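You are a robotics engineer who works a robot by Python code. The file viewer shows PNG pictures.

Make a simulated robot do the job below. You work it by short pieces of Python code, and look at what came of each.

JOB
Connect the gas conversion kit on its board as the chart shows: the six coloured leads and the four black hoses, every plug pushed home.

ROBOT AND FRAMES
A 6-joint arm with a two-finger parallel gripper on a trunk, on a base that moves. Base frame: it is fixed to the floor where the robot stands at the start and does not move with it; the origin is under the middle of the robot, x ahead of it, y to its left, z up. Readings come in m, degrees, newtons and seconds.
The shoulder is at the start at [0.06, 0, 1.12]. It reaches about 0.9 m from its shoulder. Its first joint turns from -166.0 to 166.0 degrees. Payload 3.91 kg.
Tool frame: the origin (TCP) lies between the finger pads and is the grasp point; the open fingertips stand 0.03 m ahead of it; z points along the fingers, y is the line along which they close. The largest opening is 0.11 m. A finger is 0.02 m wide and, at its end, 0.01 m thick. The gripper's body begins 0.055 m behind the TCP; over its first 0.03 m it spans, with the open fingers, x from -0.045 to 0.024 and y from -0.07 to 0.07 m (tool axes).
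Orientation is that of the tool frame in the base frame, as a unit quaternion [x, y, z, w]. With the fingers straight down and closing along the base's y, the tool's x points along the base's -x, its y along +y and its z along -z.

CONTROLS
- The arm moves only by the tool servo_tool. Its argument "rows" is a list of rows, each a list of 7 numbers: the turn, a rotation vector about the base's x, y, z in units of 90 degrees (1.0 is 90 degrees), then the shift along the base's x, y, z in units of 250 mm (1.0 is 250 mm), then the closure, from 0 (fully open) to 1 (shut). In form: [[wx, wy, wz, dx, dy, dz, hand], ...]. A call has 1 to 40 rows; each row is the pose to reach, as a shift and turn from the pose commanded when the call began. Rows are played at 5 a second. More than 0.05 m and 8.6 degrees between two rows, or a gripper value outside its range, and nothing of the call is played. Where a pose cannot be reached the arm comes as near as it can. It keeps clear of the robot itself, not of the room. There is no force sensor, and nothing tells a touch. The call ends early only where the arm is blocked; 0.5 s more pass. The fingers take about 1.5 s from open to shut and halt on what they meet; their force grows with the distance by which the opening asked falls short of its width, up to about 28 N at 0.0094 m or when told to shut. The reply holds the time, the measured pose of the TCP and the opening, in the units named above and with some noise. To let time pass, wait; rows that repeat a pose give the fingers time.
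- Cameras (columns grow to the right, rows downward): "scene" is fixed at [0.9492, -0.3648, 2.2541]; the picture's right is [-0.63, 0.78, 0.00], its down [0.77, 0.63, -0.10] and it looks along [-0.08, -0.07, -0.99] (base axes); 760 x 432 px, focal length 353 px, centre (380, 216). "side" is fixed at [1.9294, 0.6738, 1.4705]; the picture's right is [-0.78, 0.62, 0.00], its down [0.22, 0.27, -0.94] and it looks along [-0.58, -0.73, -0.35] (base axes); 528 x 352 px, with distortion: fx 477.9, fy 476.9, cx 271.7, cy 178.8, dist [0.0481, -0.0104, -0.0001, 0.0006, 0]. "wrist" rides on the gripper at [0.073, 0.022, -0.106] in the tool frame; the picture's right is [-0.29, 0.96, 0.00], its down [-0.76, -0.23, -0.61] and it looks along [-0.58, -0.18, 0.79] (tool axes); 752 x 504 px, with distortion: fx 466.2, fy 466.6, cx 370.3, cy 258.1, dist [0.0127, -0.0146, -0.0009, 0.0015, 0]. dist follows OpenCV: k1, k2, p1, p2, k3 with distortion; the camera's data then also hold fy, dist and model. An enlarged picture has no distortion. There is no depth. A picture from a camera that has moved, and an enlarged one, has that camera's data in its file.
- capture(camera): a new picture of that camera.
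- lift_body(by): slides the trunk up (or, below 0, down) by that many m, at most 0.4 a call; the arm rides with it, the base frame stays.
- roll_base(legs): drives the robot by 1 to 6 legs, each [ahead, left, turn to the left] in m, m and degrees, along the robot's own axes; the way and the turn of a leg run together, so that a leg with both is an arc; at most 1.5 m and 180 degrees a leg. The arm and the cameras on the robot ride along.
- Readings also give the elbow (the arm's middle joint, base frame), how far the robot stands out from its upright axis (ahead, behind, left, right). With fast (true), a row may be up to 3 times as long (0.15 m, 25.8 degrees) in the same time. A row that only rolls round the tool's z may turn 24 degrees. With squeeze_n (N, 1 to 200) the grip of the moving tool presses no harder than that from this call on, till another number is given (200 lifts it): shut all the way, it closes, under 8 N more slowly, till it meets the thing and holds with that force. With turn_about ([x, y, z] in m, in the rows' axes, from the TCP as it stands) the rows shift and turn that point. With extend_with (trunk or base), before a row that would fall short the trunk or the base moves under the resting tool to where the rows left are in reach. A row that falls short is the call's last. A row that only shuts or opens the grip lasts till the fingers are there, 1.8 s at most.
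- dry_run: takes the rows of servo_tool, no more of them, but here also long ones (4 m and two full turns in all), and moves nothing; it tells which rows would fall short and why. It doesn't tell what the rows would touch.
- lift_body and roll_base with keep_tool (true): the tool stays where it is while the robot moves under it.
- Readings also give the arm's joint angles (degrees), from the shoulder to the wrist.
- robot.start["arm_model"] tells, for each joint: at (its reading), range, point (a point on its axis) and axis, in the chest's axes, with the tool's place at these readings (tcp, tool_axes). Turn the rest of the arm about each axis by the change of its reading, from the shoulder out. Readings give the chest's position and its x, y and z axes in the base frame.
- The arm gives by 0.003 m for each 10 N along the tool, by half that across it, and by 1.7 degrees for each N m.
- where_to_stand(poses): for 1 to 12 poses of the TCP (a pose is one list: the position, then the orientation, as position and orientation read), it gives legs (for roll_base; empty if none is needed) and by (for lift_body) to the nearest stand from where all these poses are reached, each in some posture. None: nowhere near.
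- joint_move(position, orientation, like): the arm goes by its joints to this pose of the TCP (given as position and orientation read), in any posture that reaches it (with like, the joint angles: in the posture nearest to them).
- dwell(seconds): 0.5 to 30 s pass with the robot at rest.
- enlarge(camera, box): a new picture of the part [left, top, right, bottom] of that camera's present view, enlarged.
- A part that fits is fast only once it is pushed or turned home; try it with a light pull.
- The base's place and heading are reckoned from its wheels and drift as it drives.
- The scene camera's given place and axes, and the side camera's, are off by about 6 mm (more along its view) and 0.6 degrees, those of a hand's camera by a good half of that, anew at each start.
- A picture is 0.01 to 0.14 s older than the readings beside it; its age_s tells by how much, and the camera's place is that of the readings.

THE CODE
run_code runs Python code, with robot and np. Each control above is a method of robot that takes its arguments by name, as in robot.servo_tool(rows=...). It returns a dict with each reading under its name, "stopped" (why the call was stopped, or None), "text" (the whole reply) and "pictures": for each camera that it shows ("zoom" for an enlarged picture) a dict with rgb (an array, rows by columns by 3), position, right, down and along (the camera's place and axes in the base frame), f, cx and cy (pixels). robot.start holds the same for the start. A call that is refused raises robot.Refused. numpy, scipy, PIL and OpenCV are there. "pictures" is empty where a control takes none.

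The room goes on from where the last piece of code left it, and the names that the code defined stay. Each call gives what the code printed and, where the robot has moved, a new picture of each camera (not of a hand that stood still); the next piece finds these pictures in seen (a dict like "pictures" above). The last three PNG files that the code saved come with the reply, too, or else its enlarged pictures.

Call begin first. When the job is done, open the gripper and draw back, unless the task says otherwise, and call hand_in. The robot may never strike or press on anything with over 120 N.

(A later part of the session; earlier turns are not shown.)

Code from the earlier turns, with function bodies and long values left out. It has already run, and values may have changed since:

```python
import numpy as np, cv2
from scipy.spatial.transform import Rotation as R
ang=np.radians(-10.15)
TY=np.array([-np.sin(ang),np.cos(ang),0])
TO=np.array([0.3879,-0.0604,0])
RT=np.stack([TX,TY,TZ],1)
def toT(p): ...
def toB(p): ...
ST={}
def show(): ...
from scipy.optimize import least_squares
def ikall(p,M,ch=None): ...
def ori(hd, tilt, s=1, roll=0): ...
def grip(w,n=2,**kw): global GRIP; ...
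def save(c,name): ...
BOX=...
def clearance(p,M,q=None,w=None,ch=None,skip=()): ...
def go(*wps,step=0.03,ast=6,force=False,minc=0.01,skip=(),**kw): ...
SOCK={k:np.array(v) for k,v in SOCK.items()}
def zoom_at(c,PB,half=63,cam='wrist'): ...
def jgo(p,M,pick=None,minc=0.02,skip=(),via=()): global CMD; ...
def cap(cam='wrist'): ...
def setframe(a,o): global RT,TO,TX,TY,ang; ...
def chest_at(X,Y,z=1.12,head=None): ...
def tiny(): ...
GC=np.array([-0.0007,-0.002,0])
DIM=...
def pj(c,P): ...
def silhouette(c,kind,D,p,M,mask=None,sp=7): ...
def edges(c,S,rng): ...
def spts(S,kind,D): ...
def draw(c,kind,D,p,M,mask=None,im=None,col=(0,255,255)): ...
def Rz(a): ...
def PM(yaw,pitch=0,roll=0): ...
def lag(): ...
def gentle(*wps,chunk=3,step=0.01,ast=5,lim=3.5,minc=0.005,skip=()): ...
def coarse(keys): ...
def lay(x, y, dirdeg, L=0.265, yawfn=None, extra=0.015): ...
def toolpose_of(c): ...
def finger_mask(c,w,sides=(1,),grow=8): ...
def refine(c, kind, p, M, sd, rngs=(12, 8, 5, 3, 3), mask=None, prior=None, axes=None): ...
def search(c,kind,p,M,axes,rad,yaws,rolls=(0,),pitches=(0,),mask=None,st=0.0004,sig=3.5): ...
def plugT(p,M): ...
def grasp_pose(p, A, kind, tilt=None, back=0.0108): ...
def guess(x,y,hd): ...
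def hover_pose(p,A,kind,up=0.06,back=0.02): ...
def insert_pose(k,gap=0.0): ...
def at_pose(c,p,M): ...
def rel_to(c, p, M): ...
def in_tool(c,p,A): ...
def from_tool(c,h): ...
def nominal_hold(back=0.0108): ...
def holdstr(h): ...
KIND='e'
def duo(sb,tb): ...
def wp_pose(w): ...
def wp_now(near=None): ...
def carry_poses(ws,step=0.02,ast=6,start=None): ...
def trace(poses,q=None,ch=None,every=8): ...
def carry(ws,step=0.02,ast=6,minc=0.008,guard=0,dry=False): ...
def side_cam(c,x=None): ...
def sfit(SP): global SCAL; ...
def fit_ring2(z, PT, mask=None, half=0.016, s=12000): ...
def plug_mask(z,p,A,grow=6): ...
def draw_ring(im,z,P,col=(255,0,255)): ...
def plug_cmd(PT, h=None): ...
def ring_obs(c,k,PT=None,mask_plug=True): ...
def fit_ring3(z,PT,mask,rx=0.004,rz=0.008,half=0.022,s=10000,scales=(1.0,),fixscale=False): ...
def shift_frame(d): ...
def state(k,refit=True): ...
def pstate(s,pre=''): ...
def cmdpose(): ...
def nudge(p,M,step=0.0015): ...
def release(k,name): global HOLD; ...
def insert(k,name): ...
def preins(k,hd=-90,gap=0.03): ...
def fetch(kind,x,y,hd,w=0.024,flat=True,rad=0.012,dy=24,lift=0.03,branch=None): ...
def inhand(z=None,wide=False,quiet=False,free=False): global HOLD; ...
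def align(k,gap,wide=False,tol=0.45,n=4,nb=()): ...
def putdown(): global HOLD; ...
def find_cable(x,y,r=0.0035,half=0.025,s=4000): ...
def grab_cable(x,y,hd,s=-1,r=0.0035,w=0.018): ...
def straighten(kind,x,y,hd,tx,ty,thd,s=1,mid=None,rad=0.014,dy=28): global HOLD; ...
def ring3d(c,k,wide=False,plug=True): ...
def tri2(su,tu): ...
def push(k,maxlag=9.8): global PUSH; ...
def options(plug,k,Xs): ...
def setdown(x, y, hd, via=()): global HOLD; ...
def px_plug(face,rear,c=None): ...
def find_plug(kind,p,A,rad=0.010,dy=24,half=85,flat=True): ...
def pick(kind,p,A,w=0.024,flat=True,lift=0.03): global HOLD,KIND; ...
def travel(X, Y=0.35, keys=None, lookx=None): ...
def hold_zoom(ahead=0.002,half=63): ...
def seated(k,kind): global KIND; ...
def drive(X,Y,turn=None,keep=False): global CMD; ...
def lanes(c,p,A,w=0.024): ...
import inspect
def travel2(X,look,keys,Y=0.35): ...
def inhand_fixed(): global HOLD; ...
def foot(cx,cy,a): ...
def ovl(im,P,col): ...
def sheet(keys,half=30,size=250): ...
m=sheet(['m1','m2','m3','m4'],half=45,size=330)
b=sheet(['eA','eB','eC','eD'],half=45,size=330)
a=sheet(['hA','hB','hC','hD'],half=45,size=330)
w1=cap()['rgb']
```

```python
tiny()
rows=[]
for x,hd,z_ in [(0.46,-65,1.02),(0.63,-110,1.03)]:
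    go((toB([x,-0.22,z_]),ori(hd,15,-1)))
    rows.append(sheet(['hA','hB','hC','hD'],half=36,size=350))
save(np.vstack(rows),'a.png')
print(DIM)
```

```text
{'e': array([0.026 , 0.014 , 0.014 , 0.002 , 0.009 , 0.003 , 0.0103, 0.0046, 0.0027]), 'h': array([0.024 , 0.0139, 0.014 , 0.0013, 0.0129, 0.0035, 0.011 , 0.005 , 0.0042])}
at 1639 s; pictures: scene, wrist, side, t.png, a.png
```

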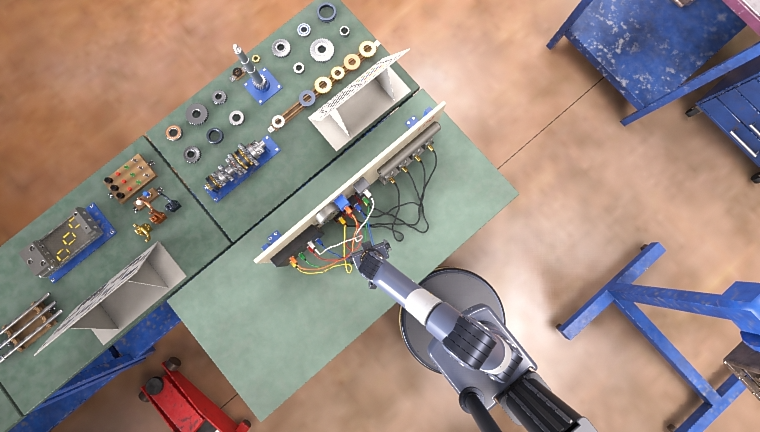

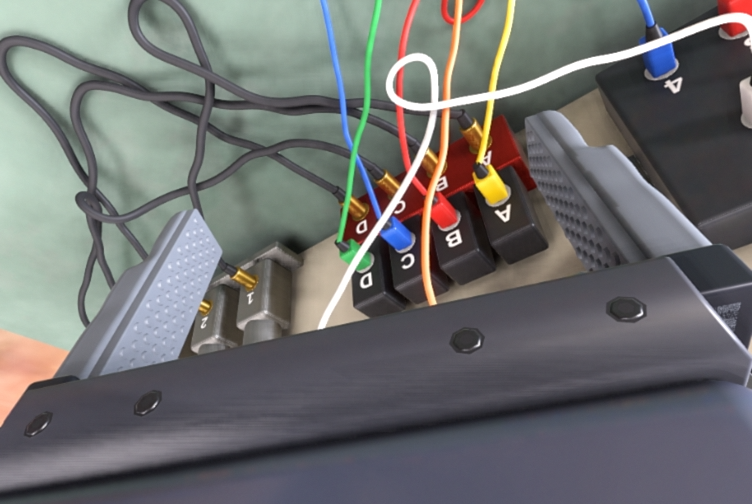

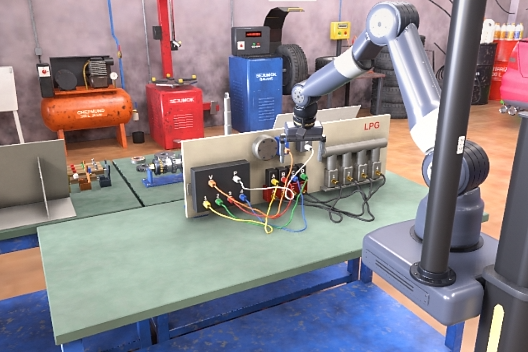

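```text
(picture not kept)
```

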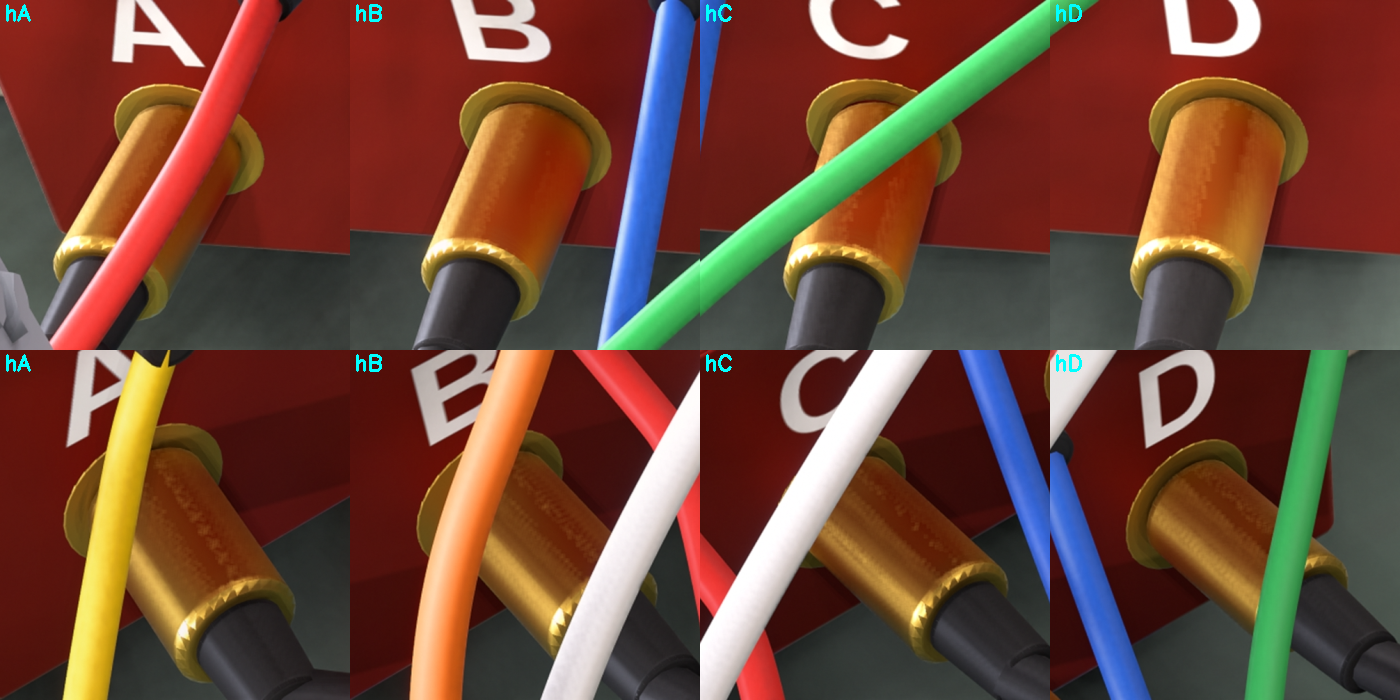

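```python
tiny()
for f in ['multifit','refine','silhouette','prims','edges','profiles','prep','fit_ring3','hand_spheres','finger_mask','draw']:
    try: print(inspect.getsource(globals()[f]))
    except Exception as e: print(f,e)
print({k:SOCK[k] for k in ['hA','hB','hC','hD']});print(BOX);print(GC)
```

```text
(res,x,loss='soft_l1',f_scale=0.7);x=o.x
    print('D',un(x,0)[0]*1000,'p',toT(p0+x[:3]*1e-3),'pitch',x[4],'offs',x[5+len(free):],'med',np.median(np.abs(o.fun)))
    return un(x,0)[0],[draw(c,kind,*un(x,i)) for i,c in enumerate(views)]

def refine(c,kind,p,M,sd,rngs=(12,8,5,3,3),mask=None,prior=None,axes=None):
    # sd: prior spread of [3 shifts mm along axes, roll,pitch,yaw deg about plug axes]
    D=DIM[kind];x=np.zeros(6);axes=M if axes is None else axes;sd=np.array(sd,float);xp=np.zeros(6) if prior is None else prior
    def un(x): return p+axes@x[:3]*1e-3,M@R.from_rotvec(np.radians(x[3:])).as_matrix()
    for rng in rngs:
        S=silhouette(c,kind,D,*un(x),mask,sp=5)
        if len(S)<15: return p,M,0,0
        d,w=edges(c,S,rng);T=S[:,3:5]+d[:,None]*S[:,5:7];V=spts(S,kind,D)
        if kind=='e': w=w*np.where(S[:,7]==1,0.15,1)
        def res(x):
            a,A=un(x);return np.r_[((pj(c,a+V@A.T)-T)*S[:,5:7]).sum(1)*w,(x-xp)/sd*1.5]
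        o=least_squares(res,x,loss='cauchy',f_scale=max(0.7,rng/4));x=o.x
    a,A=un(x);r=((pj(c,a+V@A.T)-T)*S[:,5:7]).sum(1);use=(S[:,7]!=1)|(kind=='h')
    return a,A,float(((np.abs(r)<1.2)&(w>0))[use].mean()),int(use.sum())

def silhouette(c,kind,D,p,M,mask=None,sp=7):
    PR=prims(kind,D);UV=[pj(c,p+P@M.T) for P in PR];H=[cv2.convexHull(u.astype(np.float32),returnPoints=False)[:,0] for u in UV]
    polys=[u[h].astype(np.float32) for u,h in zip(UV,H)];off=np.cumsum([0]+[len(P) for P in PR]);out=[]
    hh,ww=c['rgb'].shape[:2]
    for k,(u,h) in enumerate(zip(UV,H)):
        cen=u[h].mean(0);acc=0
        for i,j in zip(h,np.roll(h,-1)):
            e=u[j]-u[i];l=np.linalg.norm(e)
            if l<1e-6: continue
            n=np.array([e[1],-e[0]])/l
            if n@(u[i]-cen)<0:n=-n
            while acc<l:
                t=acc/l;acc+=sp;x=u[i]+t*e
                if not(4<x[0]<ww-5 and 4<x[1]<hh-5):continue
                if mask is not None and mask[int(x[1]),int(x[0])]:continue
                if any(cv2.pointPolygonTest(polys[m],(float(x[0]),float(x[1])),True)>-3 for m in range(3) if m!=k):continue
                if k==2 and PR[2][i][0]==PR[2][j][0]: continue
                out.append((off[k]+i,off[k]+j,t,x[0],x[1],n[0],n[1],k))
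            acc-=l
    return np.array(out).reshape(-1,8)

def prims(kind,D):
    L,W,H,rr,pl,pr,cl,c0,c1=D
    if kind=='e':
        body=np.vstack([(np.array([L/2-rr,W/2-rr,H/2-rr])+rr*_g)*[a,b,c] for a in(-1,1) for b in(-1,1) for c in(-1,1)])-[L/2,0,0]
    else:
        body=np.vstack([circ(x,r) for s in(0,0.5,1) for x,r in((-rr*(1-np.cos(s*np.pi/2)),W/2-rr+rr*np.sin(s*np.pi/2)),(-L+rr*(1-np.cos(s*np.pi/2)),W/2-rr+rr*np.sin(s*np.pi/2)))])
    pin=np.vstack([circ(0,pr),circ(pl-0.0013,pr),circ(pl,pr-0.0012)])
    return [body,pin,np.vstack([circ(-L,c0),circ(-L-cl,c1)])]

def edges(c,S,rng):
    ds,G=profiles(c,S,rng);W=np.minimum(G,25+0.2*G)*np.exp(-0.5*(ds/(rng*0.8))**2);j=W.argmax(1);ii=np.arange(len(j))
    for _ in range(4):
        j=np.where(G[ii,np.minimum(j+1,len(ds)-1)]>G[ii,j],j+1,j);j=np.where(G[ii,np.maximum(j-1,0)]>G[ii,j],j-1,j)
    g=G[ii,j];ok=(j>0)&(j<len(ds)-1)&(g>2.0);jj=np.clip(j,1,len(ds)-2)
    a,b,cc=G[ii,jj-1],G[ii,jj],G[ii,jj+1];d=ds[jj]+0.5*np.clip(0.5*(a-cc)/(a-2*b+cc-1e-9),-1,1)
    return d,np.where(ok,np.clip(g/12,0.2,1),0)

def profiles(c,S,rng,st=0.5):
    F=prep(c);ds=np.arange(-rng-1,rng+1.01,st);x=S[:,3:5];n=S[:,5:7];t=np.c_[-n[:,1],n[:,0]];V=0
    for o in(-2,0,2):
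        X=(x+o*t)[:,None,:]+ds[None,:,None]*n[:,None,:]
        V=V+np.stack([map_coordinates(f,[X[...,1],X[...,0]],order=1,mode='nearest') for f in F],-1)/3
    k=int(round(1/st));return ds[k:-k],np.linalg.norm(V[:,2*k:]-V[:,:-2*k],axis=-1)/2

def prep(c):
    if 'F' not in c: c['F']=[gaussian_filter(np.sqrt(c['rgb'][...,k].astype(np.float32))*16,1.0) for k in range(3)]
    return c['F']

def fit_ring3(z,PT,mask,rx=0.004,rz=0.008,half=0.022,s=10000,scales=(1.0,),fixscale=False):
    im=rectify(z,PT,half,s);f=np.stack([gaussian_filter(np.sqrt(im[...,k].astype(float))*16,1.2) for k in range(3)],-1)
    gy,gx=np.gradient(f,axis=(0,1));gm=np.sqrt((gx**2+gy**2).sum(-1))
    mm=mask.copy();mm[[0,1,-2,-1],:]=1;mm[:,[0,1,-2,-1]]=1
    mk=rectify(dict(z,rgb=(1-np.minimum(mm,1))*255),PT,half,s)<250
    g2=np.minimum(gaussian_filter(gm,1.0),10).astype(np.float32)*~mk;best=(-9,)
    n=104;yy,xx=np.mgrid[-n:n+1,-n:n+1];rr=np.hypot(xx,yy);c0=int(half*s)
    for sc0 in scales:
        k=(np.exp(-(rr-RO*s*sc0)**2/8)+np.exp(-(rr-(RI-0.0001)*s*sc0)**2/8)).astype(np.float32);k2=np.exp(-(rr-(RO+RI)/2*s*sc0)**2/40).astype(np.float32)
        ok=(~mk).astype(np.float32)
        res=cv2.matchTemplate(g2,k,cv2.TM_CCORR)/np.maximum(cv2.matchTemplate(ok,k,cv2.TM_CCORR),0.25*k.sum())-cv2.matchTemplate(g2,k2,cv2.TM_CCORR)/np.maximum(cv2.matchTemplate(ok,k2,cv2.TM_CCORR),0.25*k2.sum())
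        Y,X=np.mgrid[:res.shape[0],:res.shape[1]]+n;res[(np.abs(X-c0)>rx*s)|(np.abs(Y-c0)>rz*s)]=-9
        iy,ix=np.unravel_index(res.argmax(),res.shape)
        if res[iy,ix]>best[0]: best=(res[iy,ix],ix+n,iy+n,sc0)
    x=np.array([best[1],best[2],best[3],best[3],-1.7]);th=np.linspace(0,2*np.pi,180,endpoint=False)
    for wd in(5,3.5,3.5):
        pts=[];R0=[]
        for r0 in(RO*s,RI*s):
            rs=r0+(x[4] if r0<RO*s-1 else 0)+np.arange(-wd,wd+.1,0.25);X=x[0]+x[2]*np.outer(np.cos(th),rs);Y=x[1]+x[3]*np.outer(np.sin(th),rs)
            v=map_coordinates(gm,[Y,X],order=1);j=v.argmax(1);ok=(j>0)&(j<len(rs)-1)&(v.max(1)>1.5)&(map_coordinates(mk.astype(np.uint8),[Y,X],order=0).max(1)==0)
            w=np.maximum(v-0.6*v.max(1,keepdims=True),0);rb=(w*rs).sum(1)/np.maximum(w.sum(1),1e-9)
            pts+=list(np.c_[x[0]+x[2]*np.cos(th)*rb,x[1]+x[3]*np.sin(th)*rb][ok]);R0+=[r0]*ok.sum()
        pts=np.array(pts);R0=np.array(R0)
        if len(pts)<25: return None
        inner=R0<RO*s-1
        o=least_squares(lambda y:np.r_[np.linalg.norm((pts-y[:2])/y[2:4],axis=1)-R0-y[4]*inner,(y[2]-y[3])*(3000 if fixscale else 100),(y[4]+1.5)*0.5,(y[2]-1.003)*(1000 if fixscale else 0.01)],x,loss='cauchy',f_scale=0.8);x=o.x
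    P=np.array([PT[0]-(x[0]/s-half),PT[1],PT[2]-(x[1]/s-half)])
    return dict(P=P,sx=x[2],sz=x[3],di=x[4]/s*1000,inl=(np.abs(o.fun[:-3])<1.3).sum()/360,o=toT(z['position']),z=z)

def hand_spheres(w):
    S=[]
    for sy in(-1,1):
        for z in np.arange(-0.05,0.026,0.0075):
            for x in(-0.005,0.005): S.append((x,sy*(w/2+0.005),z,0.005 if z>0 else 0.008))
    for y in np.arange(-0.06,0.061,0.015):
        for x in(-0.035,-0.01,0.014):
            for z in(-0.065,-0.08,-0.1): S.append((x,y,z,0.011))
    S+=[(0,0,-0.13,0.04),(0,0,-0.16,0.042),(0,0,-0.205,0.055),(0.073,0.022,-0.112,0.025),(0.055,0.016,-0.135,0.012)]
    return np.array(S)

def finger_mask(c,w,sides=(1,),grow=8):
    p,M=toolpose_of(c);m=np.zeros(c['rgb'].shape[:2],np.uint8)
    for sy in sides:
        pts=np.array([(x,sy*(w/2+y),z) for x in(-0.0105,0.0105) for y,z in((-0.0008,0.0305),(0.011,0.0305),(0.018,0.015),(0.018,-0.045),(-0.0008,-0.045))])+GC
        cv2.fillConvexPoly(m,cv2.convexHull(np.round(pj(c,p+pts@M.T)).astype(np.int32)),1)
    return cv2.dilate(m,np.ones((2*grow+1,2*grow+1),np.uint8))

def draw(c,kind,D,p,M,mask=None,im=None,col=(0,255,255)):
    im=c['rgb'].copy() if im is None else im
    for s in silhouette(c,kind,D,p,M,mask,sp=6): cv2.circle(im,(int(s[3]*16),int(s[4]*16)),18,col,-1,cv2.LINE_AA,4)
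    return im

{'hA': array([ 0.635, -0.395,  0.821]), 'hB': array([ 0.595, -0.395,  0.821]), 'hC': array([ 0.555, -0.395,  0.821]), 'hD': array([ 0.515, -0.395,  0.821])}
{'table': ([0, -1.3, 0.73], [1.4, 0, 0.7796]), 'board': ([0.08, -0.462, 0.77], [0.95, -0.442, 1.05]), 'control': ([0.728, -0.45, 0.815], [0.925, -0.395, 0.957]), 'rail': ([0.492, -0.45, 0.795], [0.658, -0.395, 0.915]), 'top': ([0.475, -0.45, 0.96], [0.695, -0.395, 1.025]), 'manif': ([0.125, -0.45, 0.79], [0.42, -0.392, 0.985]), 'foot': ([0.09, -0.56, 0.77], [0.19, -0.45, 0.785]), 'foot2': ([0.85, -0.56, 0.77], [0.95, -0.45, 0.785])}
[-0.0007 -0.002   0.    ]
at 1639 s; pictures: t.png
```

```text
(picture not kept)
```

```python
tiny()
VW={k:[] for k in ['hA','hB','hC','hD']}
for x,y,z_,hd,tl in [(0.60,-0.20,1.0,-105,20),(0.53,-0.15,0.95,-88,30),(0.49,-0.19,0.98,-78,20),(0.44,-0.23,0.97,-58,15),(0.41,-0.26,0.94,-40,15),(0.37,-0.25,0.92,-30,22)]:
    try: go((toB([x,y,z_]),ori(hd,tl,-1)),minc=0.02)
    except Exception as e: print(x,e);continue
    c=cap()
    for k in VW:
        VW[k].append(zoom_at(c,toB(SOCK[k]+[0,0.014,0]),half=55))
rows=[np.hstack([cv2.resize(z['rgb'][::-1,::-1][:,100:650],(240,220),interpolation=cv2.INTER_AREA) for z in VW[k]]) for k in VW]
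save(np.vstack(rows),'a.png')
```

```text
PATH BAD margin 39.7 err 0.0000 jump 79.1 [  0.1676  36.5326 112.2805  63.6424   2.7792 -67.824 ] (0.1412, 'table', 'finger')
0.53 path bad
at 1645 s; pictures: scene, wrist, side, t.png, a.png
```

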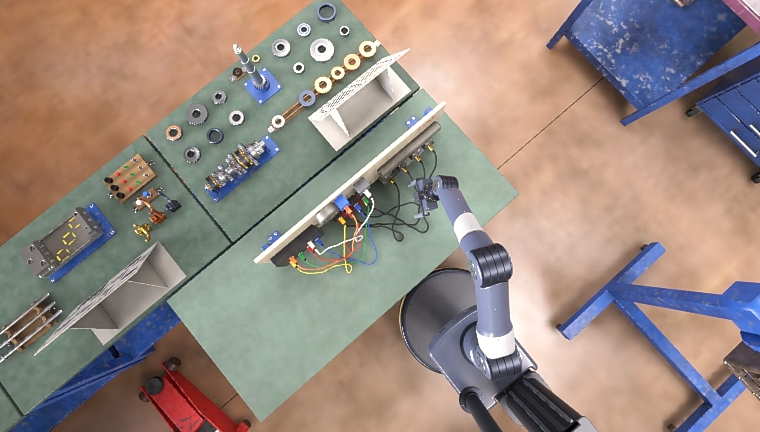

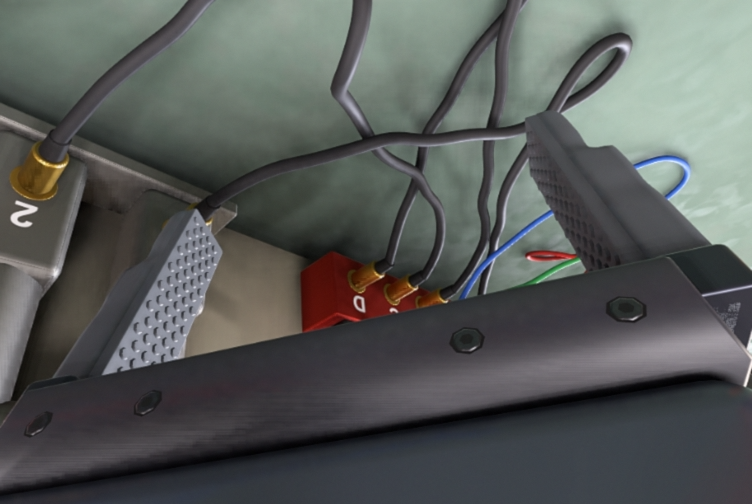

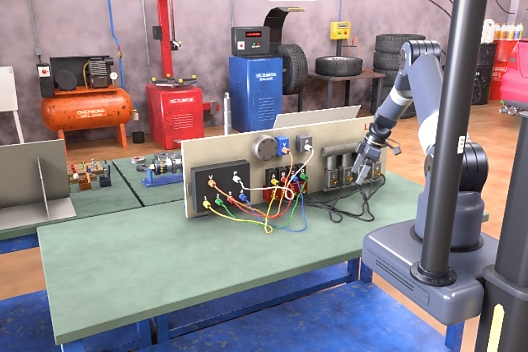

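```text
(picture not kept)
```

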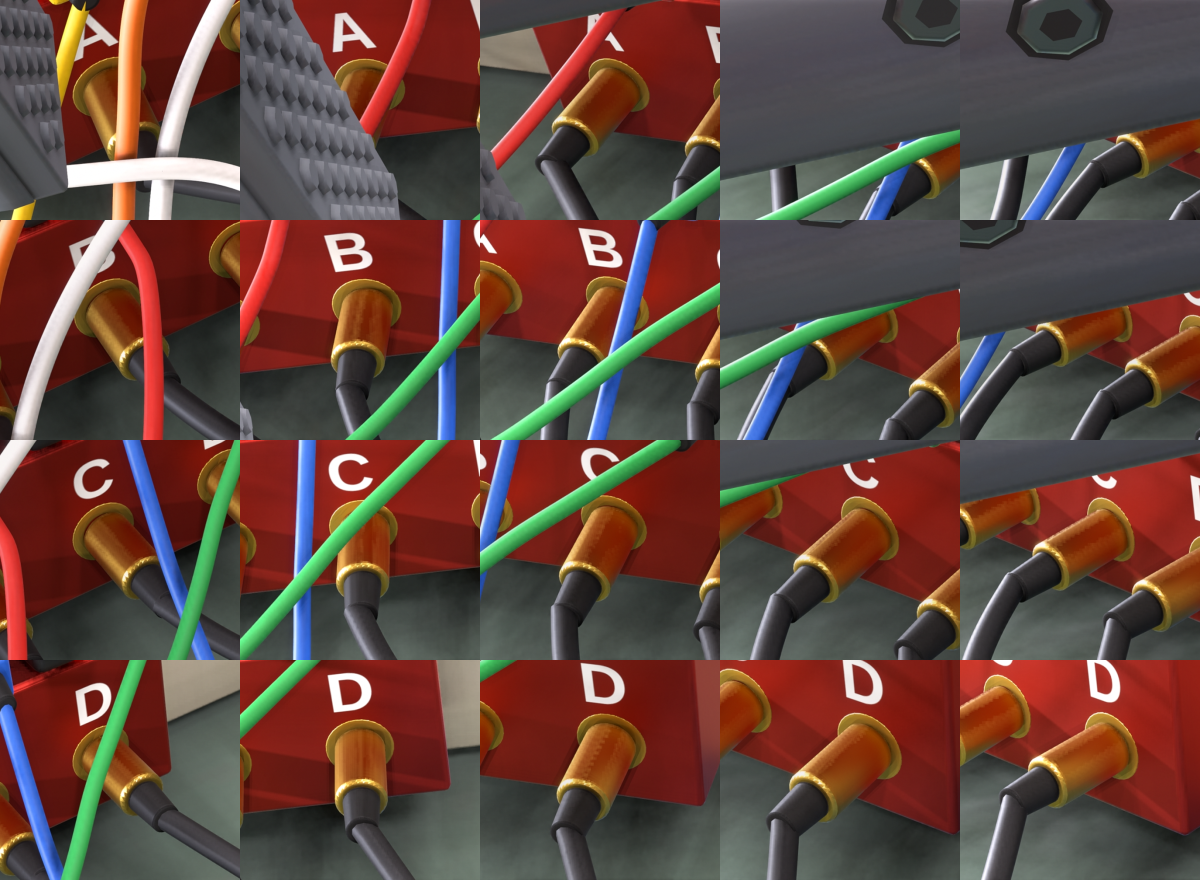

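```python
tiny()
def cmask(z):
    h=cv2.cvtColor(z['rgb'],cv2.COLOR_RGB2HSV).astype(int);H,S,V=h[...,0],h[...,1],h[...,2]
    m=((H>45)&(H<80)&(S>90)&(V>90))|((H>100)&(H<125)&(S>110)&(V>70))|((S<45)&(V>170))|(((H<4)|(H>172))&(V>200))
    m=cv2.morphologyEx(m.astype(np.uint8),cv2.MORPH_OPEN,np.ones((7,7),np.uint8))
    return cv2.dilate(m,np.ones((19,19),np.uint8))|finger_mask(z,0.11,(1,-1),8)
def fitseat(k,views,kind='h'):
    global KIND
    D0=DIM[kind].copy();DIM[kind][4]=0.0014;K0=KIND;KIND=kind;D=DIM[kind];ims=[]
    try:
        V=[]
        for z in views:
            m=cmask(z);p=toB(SOCK[k]);A=RT@PM(-90)
            cam=np.stack([z['right'],z['down'],z['along']],1)
            s_,p,A=search(z,kind,p,A,cam,0.005,[0],rolls=(0,),mask=m,st=0.0003,sig=2.5)
            p,A,inl,n=refine(z,kind,p,A,[5,5,0.3,0.01,2,2],mask=m,axes=cam)
            o=toT(z['position']);P=toT(p);P0=o+(P-o)*(SOCK[k][1]-o[1])/(P[1]-o[1])
            f=fit_ring3(z,P0,m|plug_mask(z,p,A),0.003,0.003,fixscale=True)
            if f is None or inl<0.45 or f['inl']<0.15: print('  skip',inl,f and f['inl']);continue
            z2=dict(z);z2['position']=z['position']-RT@(f['P']-SOCK[k]);V.append((z2,m,f))
        x=np.zeros(5)
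        un=lambda x:(toB(SOCK[k]+x[:3]*1e-3),RT@PM(-90)@R.from_rotvec(np.radians([0,x[3],x[4]])).as_matrix())
        for rng in (10,6,4,3):
            O=[]
            for z,m,f in V:
                S=silhouette(z,kind,D,*un(x),m,sp=5);d,w=edges(z,S,rng);O.append((z,S,S[:,3:5]+d[:,None]*S[:,5:7],spts(S,kind,D),w))
            def res(x):
                a,A=un(x);return np.concatenate([((pj(z,a+Vv@A.T)-T)*S[:,5:7]).sum(1)*w for z,S,T,Vv,w in O])
            o=least_squares(res,x,loss='cauchy',f_scale=max(0.7,rng/4));x=o.x
        print(k,'views',len(V),'dx %.2f gap %.2f dz %.2f pitch %.1f yaw %.1f med %.2f'%(*x,np.median(np.abs(o.fun))))
        ims=[draw_ring(draw(z,kind,D,*un(x),m),z,SOCK[k]) for z,m,f in V]
    finally: DIM[kind]=D0;KIND=K0
    return ims
IM={k:fitseat(k,VW[k]) for k in ['hB','hC','hD']}
save(np.vstack([np.hstack([im[::-1,::-1][40:460,170:600] for im in IM[k][-3:]]) for k in ['hC','hD']]),'a.png')
```

```text
skip 0.39473684210526316 None
  skip 0.42276422764227645 0.17222222222222222
  skip 0.671875 None
  skip 0.5764705882352941 0.11666666666666667
  skip 0.6115702479338843 0.1361111111111111
Traceback (most recent call last):
  File "code147", line 34, in <module>
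    IM={k:fitseat(k,VW[k]) for k in ['hB','hC','hD']}
          ~~~~~~~^^^^^^^^^
  File "code147", line 29, in fitseat
    o=least_squares(res,x,loss='cauchy',f_scale=max(0.7,rng/4));x=o.x
  File "code147", line 28, in res
    a,A=un(x);return np.concatenate([((pj(z,a+Vv@A.T)-T)*S[:,5:7]).sum(1)*w for z,S,T,Vv,w in O])
                     ~~~~~~~~~~~~~~^^^^^^^^^^^^^^^^^^^^^^^^^^^^^^^^^^^^^^^^^^^^^^^^^^^^^^^^^^^^^^
ValueError: need at least one array to concatenate
at 1645 s; pictures: t.png
```

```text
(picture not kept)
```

```python
tiny()
rows=[]
for k in ['hC','hD']:
    rows.append(np.hstack([cv2.resize(VW[k][i]['rgb'][::-1,::-1][100:400,200:580],None,fx=1.25,fy=1.25,interpolation=cv2.INTER_CUBIC) for i in (0,3,4)]))
save(np.vstack(rows),'a.png')
```

```text
at 1645 s; pictures: t.png, a.png
```

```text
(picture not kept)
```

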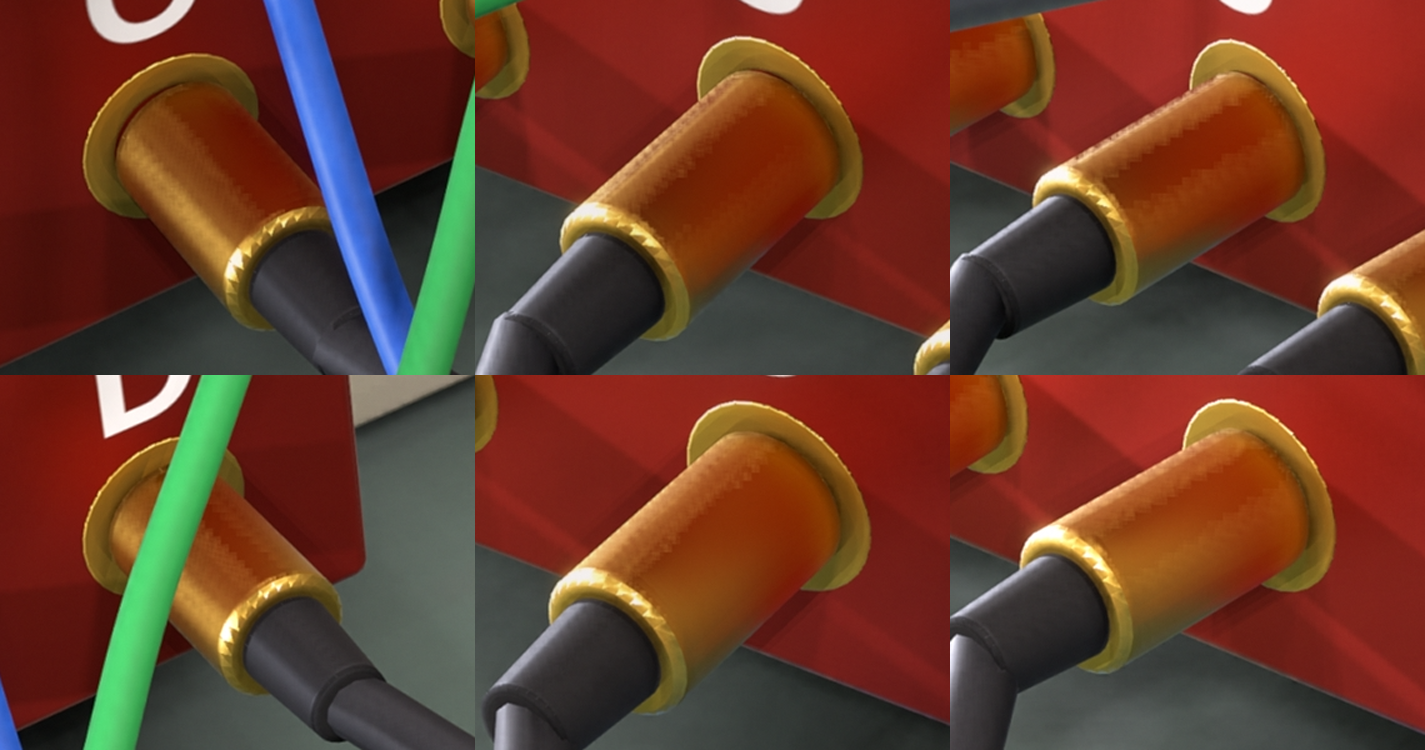

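```python
tiny()
def tip_pose(x,y,z,tilt=60,hd=-90):
    M=ori(hd,tilt,1);return toB([x,y,z])-M@(GC+[0,0,0.03]),M
for X in (0.3,0.34,0.38,0.74,0.78,0.82,0.86):
    ch=chest_at(X,0.35)
    print(X,[[q.round(0) for q in ikall(*tip_pose(*p),ch) if q[4]>0] for p in [(0.50,-0.22,0.90),(0.555,-0.383,0.8225)]])
print(clearance(*tip_pose(0.555,-0.383,0.8225),w=0.022))
```

```text
0.3 [[array([ -33.,   56.,  105., -139.,   45.,  -14.])], [array([ -28.,   78.,   64., -126.,   30.,  -35.])]]
0.34 [[array([ -27.,   56.,  109., -147.,   47.,  -10.])], [array([ -24.,   77.,   68., -135.,   30.,  -28.])]]
0.38 [[array([ -21.,   55.,  112., -155.,   48.,   -6.])], [array([ -20.,   76.,   72., -144.,   31.,  -21.])]]
0.74 [[array([ 38.,  58., 100., 129.,  44.,  20.])], [array([ 22.,  76.,  71., 141.,  31.,  24.])]]
0.78 [[array([ 43.,  59.,  95., 121.,  43.,  26.])], [array([ 26.,  77.,  67., 132.,  30.,  31.])]]
0.82 [[array([ 46.,  61.,  89., 113.,  43.,  32.])], [array([ 30.,  79.,  62., 122.,  30.,  38.])]]
0.86 [[array([ 50.,  63.,  83., 105.,  43.,  39.])], [array([ 33.,  81.,  56., 112.,  31.,  47.])]]
(0.0085, 'rail', 'finger')
at 1645 s; pictures: t.png
```

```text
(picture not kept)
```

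```python
tiny()
def plugpos(c,k,rad=0.012,half=60):
    kind='h' if k[0] in 'hm' else 'e';D=DIM[kind].copy();DIM[kind][4]=0.0014
    try:
        p=toB(SOCK[k]);A=RT@PM(-90);z=zoom_at(c,p-A[:,0]*0.012,half=half);m=finger_mask(z,ST['width'],(1,-1),5)
        s_,p,A=search(z,kind,p,A,RT,rad,[0],mask=m,st=0.0004,sig=3)
        p,A,inl,n=refine(z,kind,p,A,[5,5,0.01,0.01,0.01,1.5],mask=m,axes=RT)
        return toT(p),inl,draw(z,kind,DIM[kind],p,A,m)
    finally: DIM[kind]=D
def locplugs(keys,rad=0.012,apply=True,yaw=True):
    c=cap();Rr=[(k,)+plugpos(c,k,rad) for k in keys]
    for k,P,inl,im in Rr: print(k,((P-SOCK[k])*1000).round(1),'%.2f'%inl)
    G=[(k,P) for k,P,inl,im in Rr if inl>0.55]
    if apply and G:
        X=np.array([P for k,P in G]);N=np.array([SOCK[k] for k,P in G]);mB=toB(X.mean(0));mN=N.mean(0)
        if yaw and np.ptp(N[:,0])>0.15:
            yw=np.polyfit(N[:,0],(X-N)[:,1],1)[0];print('yaw %.2f'%np.degrees(yw));setframe(ang+yw,TO)
        setframe(ang,mB*[1,1,0]-RT@(mN*[1,1,0]))
    return np.hstack([cv2.resize(im[:,126:626],(280,280),interpolation=cv2.INTER_AREA) for k,P,inl,im in Rr])
go((toB([0.42,-0.18,1.05]),ori(-60,15,-1)),(toB([0.55,-0.1,1.1]),ori(-90,20,-1)))
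drive(0.80,0.35)
jgo(toB([0.72,-0.19,1.10]),ori(-90,16,-1),pick=lambda q:q[4]>0)
save(locplugs(['c2','c3','c4','eA','eD']),'a.png');print(toT(ST['chest position']))
```

```text
robot at T [0.7961 0.3553] -92.3
c2 [0.6 2.  0. ] 0.97
c3 [0.7 2.1 0. ] 0.84
c4 [0.6 2.1 0. ] 0.81
eA [0.7 2.4 0. ] 0.98
eD [12.5 -8.3 -0. ] 0.43
yaw -0.12
[0.7949 0.3523 1.1201]
at 1652 s; pictures: scene, wrist, side, t.png, a.png
```

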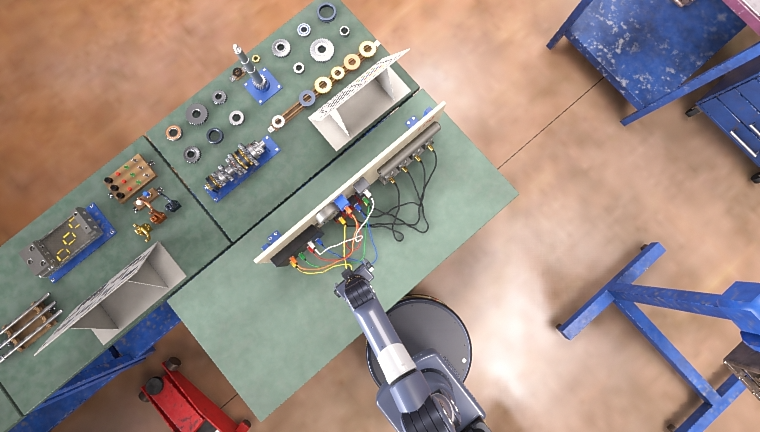

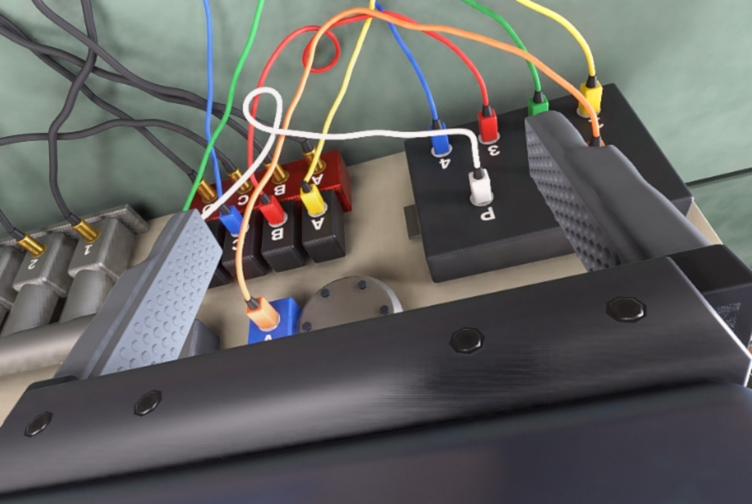

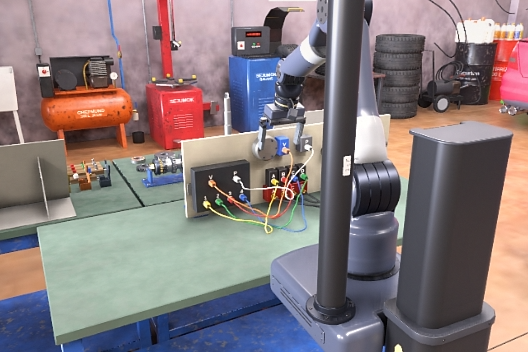

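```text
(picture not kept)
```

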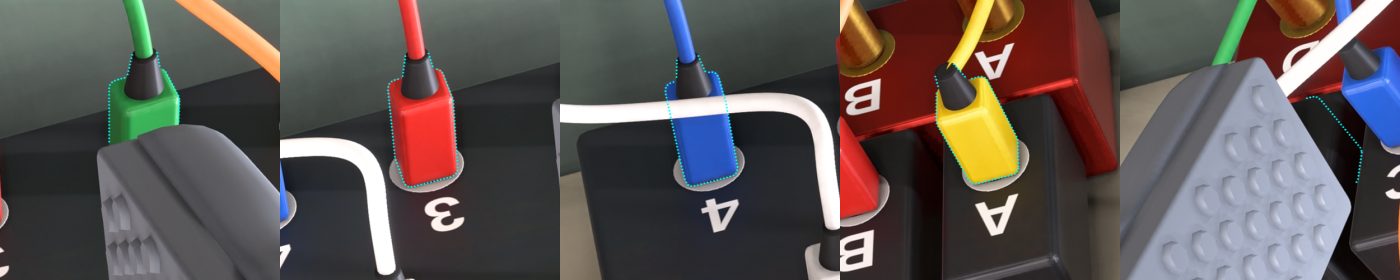

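```python
tiny()
grip(0.022,squeeze_n=200)
jgo(*tip_pose(0.52,-0.19,1.03,45),pick=lambda q:q[4]>0 and q[5]>0,minc=0.03)
go(tip_pose(0.50,-0.21,0.90,60),step=0.02)
gentle(tip_pose(0.505,-0.27,0.836,60),chunk=4)
show()
c=cap()
save(duo([230,130,350,240],[320,175,430,270]),'b.png')
```

```text
T [ 0.5049 -0.2451  0.8505] z [ 0.0018 -0.8645 -0.5026] x [-0.0004 -0.5026  0.8645] w 0.0225 q [36.2, 71.0, 0.0, 81.9, 124.8, 41.1, 25.6] trunk [-0.56, 0.03]
at 1665 s; pictures: scene, wrist, side, t.png, b.png
```

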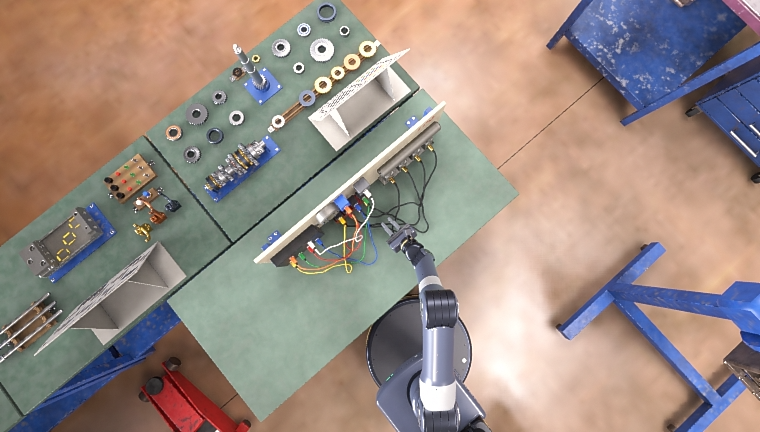

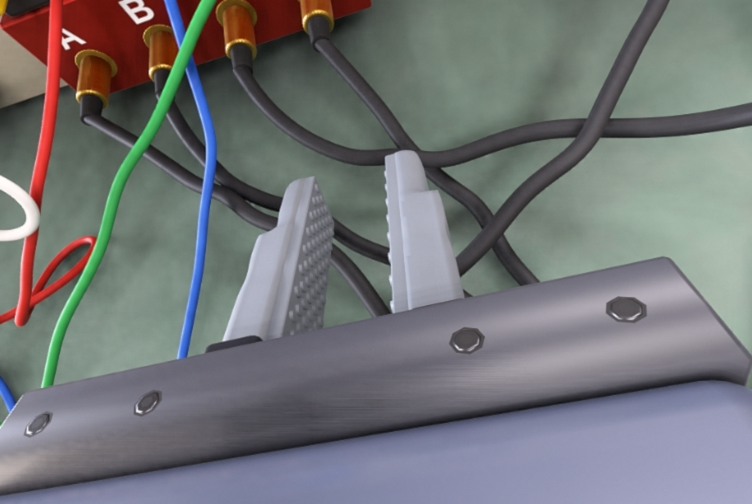

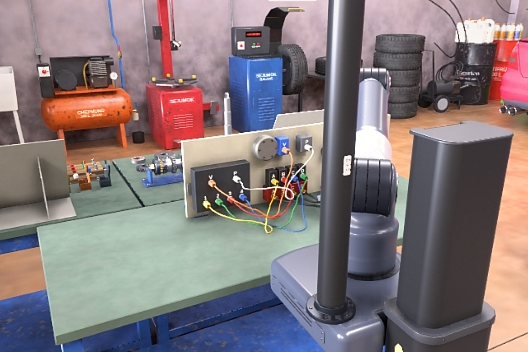

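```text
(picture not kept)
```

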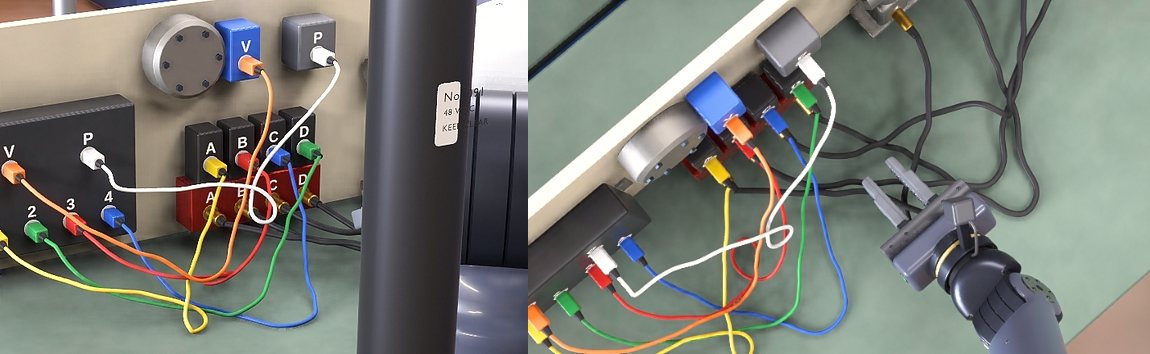

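```python
tiny()
print(gentle(tip_pose(0.528,-0.325,0.831,60),tip_pose(0.555,-0.352,0.829,60),chunk=2,step=0.008))
show()
c=cap()
P,inl,im=plugpos(c,'hC',0.005,half=90);print((P-SOCK['hC'])*1000,inl);save(im,'a.png')
save(duo([230,130,350,240],[320,175,430,270]),'b.png')
```

```text
3.147461308048674
T [ 0.5552 -0.3275  0.843 ] z [ 0.0024 -0.8649 -0.502 ] x [ 0.0007 -0.502   0.8649] w 0.0222 q [26.0, 74.6, 0.0, 72.3, 131.6, 33.4, 28.1] trunk [-0.56, 0.03]
[-1.5592 -2.4651  0.0002] 0.48502994011976047
at 1671 s; pictures: scene, wrist, side, t.png, a.png, b.png
```

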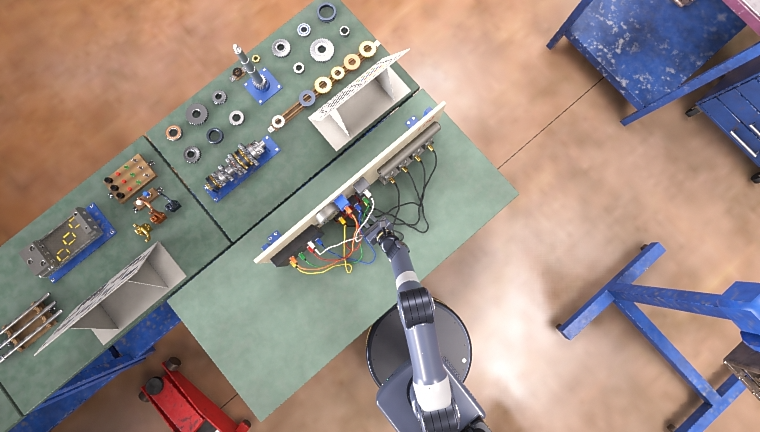

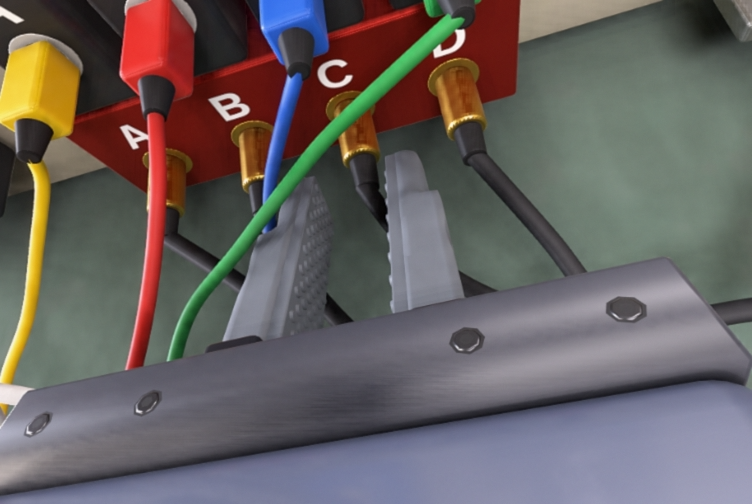

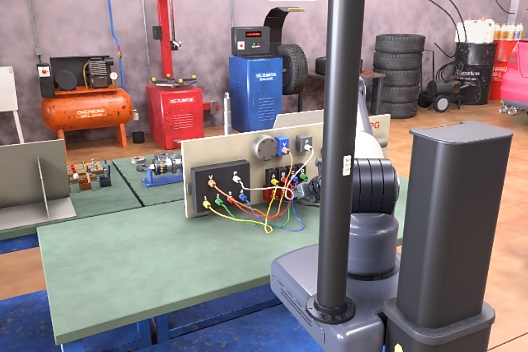

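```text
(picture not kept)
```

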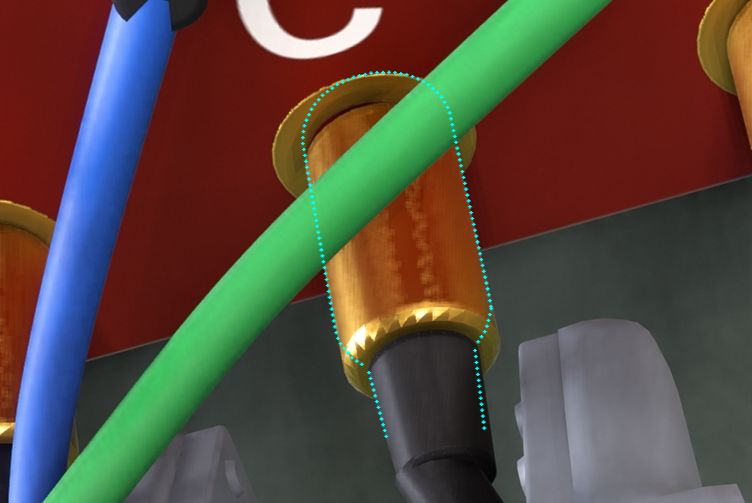

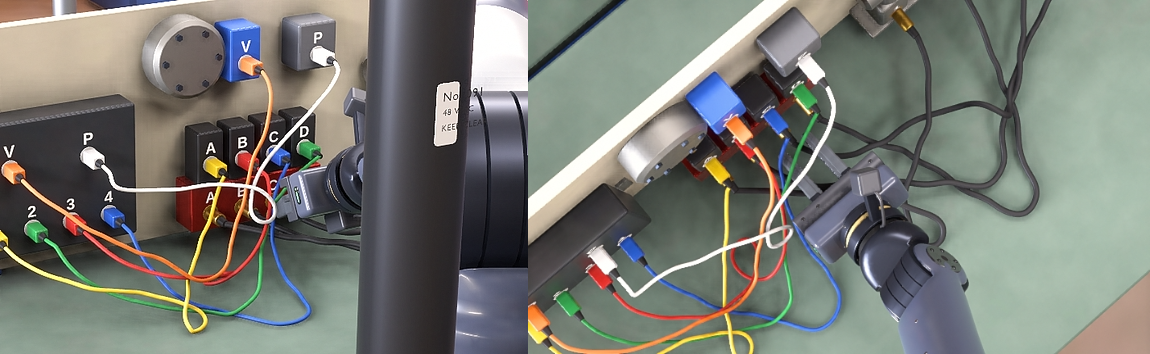

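```python
tiny()
print(gentle(tip_pose(0.5535,-0.368,0.826,60),tip_pose(0.5535,-0.3825,0.8235,60),chunk=2,step=0.005,minc=0.003))
show();print(lag())
c=cap()
P,inl,im=plugpos(c,'hC',0.0017,half=90);print((P-SOCK['hC'])*1000,inl);save(im,'a.png')
save(duo([230,130,350,240],[320,175,430,270]),'b.png')
```

```text
1.7351765895928222
T [ 0.5526 -0.3557  0.8395] z [ 0.0024 -0.8649 -0.502 ] x [ 0.0007 -0.502   0.8649] w 0.0224 q [24.6, 77.5, 0.0, 65.3, 128.5, 30.1, 33.2] trunk [-0.56, 0.03]
(array([1.0742, 1.2151, 0.3938]), np.float64(0.19405854774724915))
[-0.4053  0.6213  0.0003] 0.7007874015748031
at 1674 s; pictures: scene, wrist, side, t.png, a.png, b.png
```

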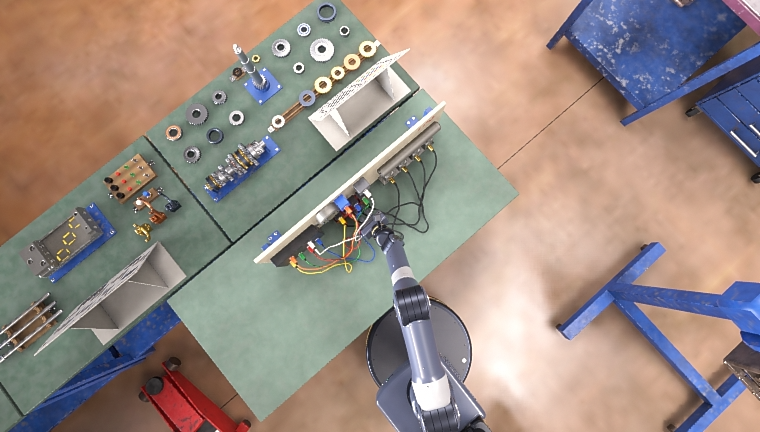

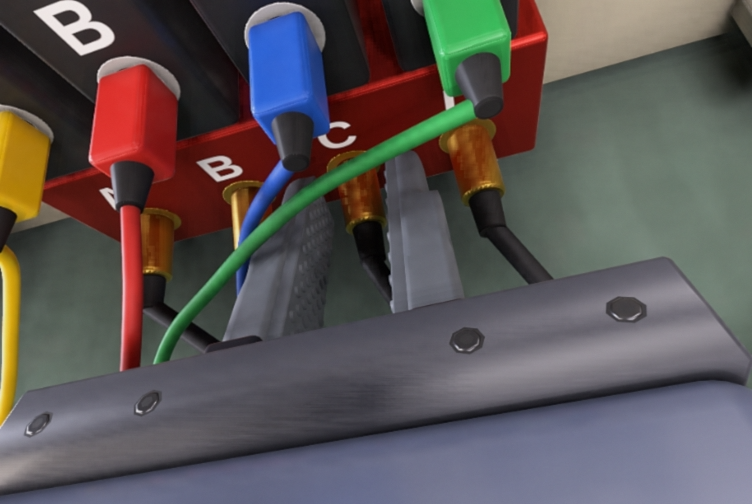

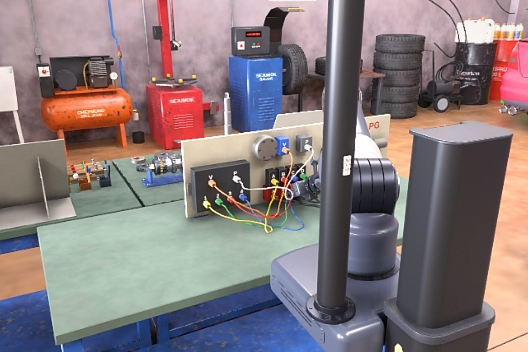

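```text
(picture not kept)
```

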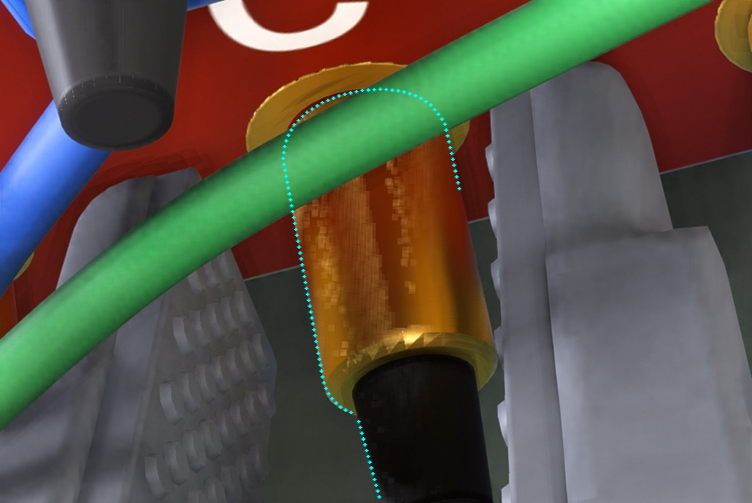

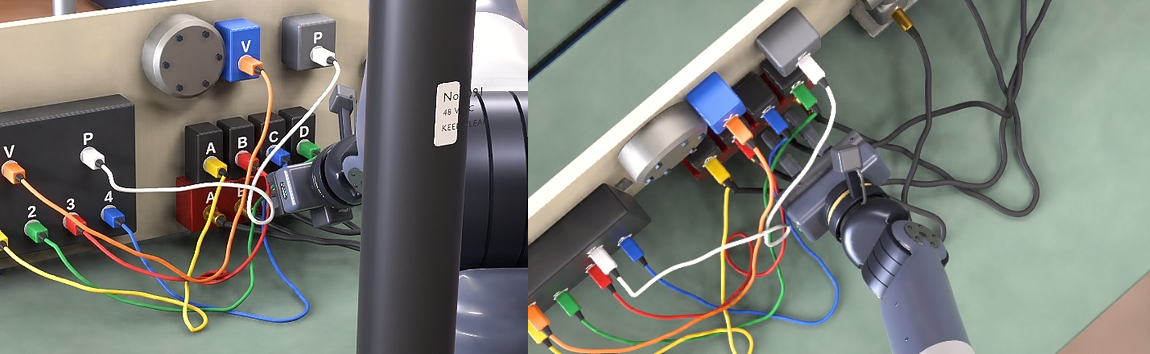

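```python
tiny()
def snap():
    c=cap();z=zoom_at(c,toB(SOCK['hC']+[0,0.008,0]),half=70);return z['rgb'][:,150:620]
ims=[snap()]
print(grip(0.0,n=2));ims.append(snap())
pc,Mc=cmdpose()
for d in (2.5,5,6.5,7.5):
    nudge(pc-TY*d*1e-3,Mc);print(d,lag());ims.append(snap())
nudge(pc,Mc,0.003);ims.append(snap());print(lag())
ims=[cv2.resize(i,None,fx=0.72,fy=0.72,interpolation=cv2.INTER_AREA) for i in ims]
save(np.vstack([np.hstack(ims[:4]),np.hstack(ims[4:]+[ims[0]*0])]),'a.png')
```

```text
0.0124
2.5 (array([1.1332, 3.9308, 0.3938]), np.float64(0.43166979049947213))
5 (array([1.1723, 6.2346, 0.3938]), np.float64(0.610233240381835))
6.5 (array([1.1918, 7.6366, 0.3938]), np.float64(0.7096421718048442))
7.5 (array([ 1.6026,  7.087 , -0.3062]), np.float64(0.7784615164285033))
(array([ 1.6811, -0.2954, -0.5062]), np.float64(0.43166979049947213))
at 1678 s; pictures: scene, wrist, side, t.png, a.png
```

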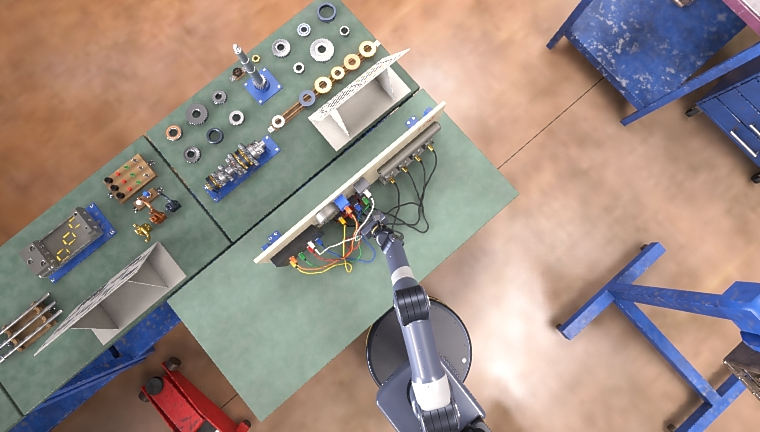

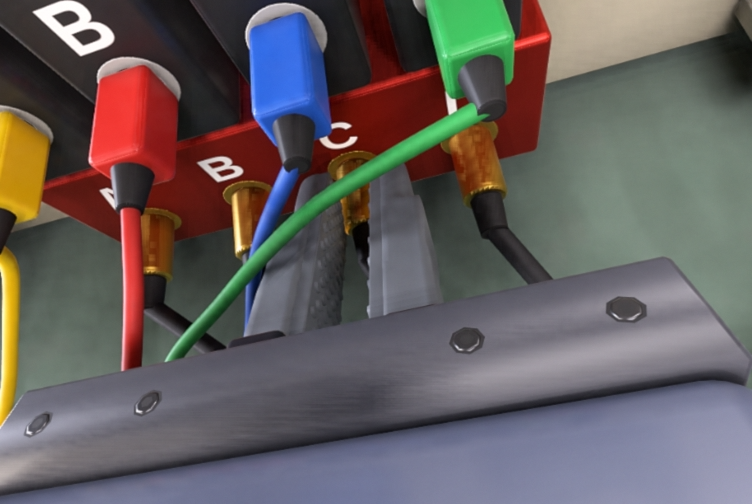

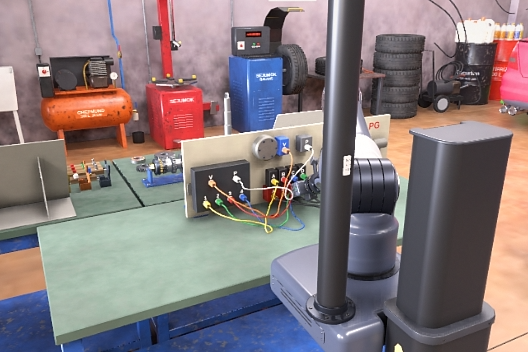

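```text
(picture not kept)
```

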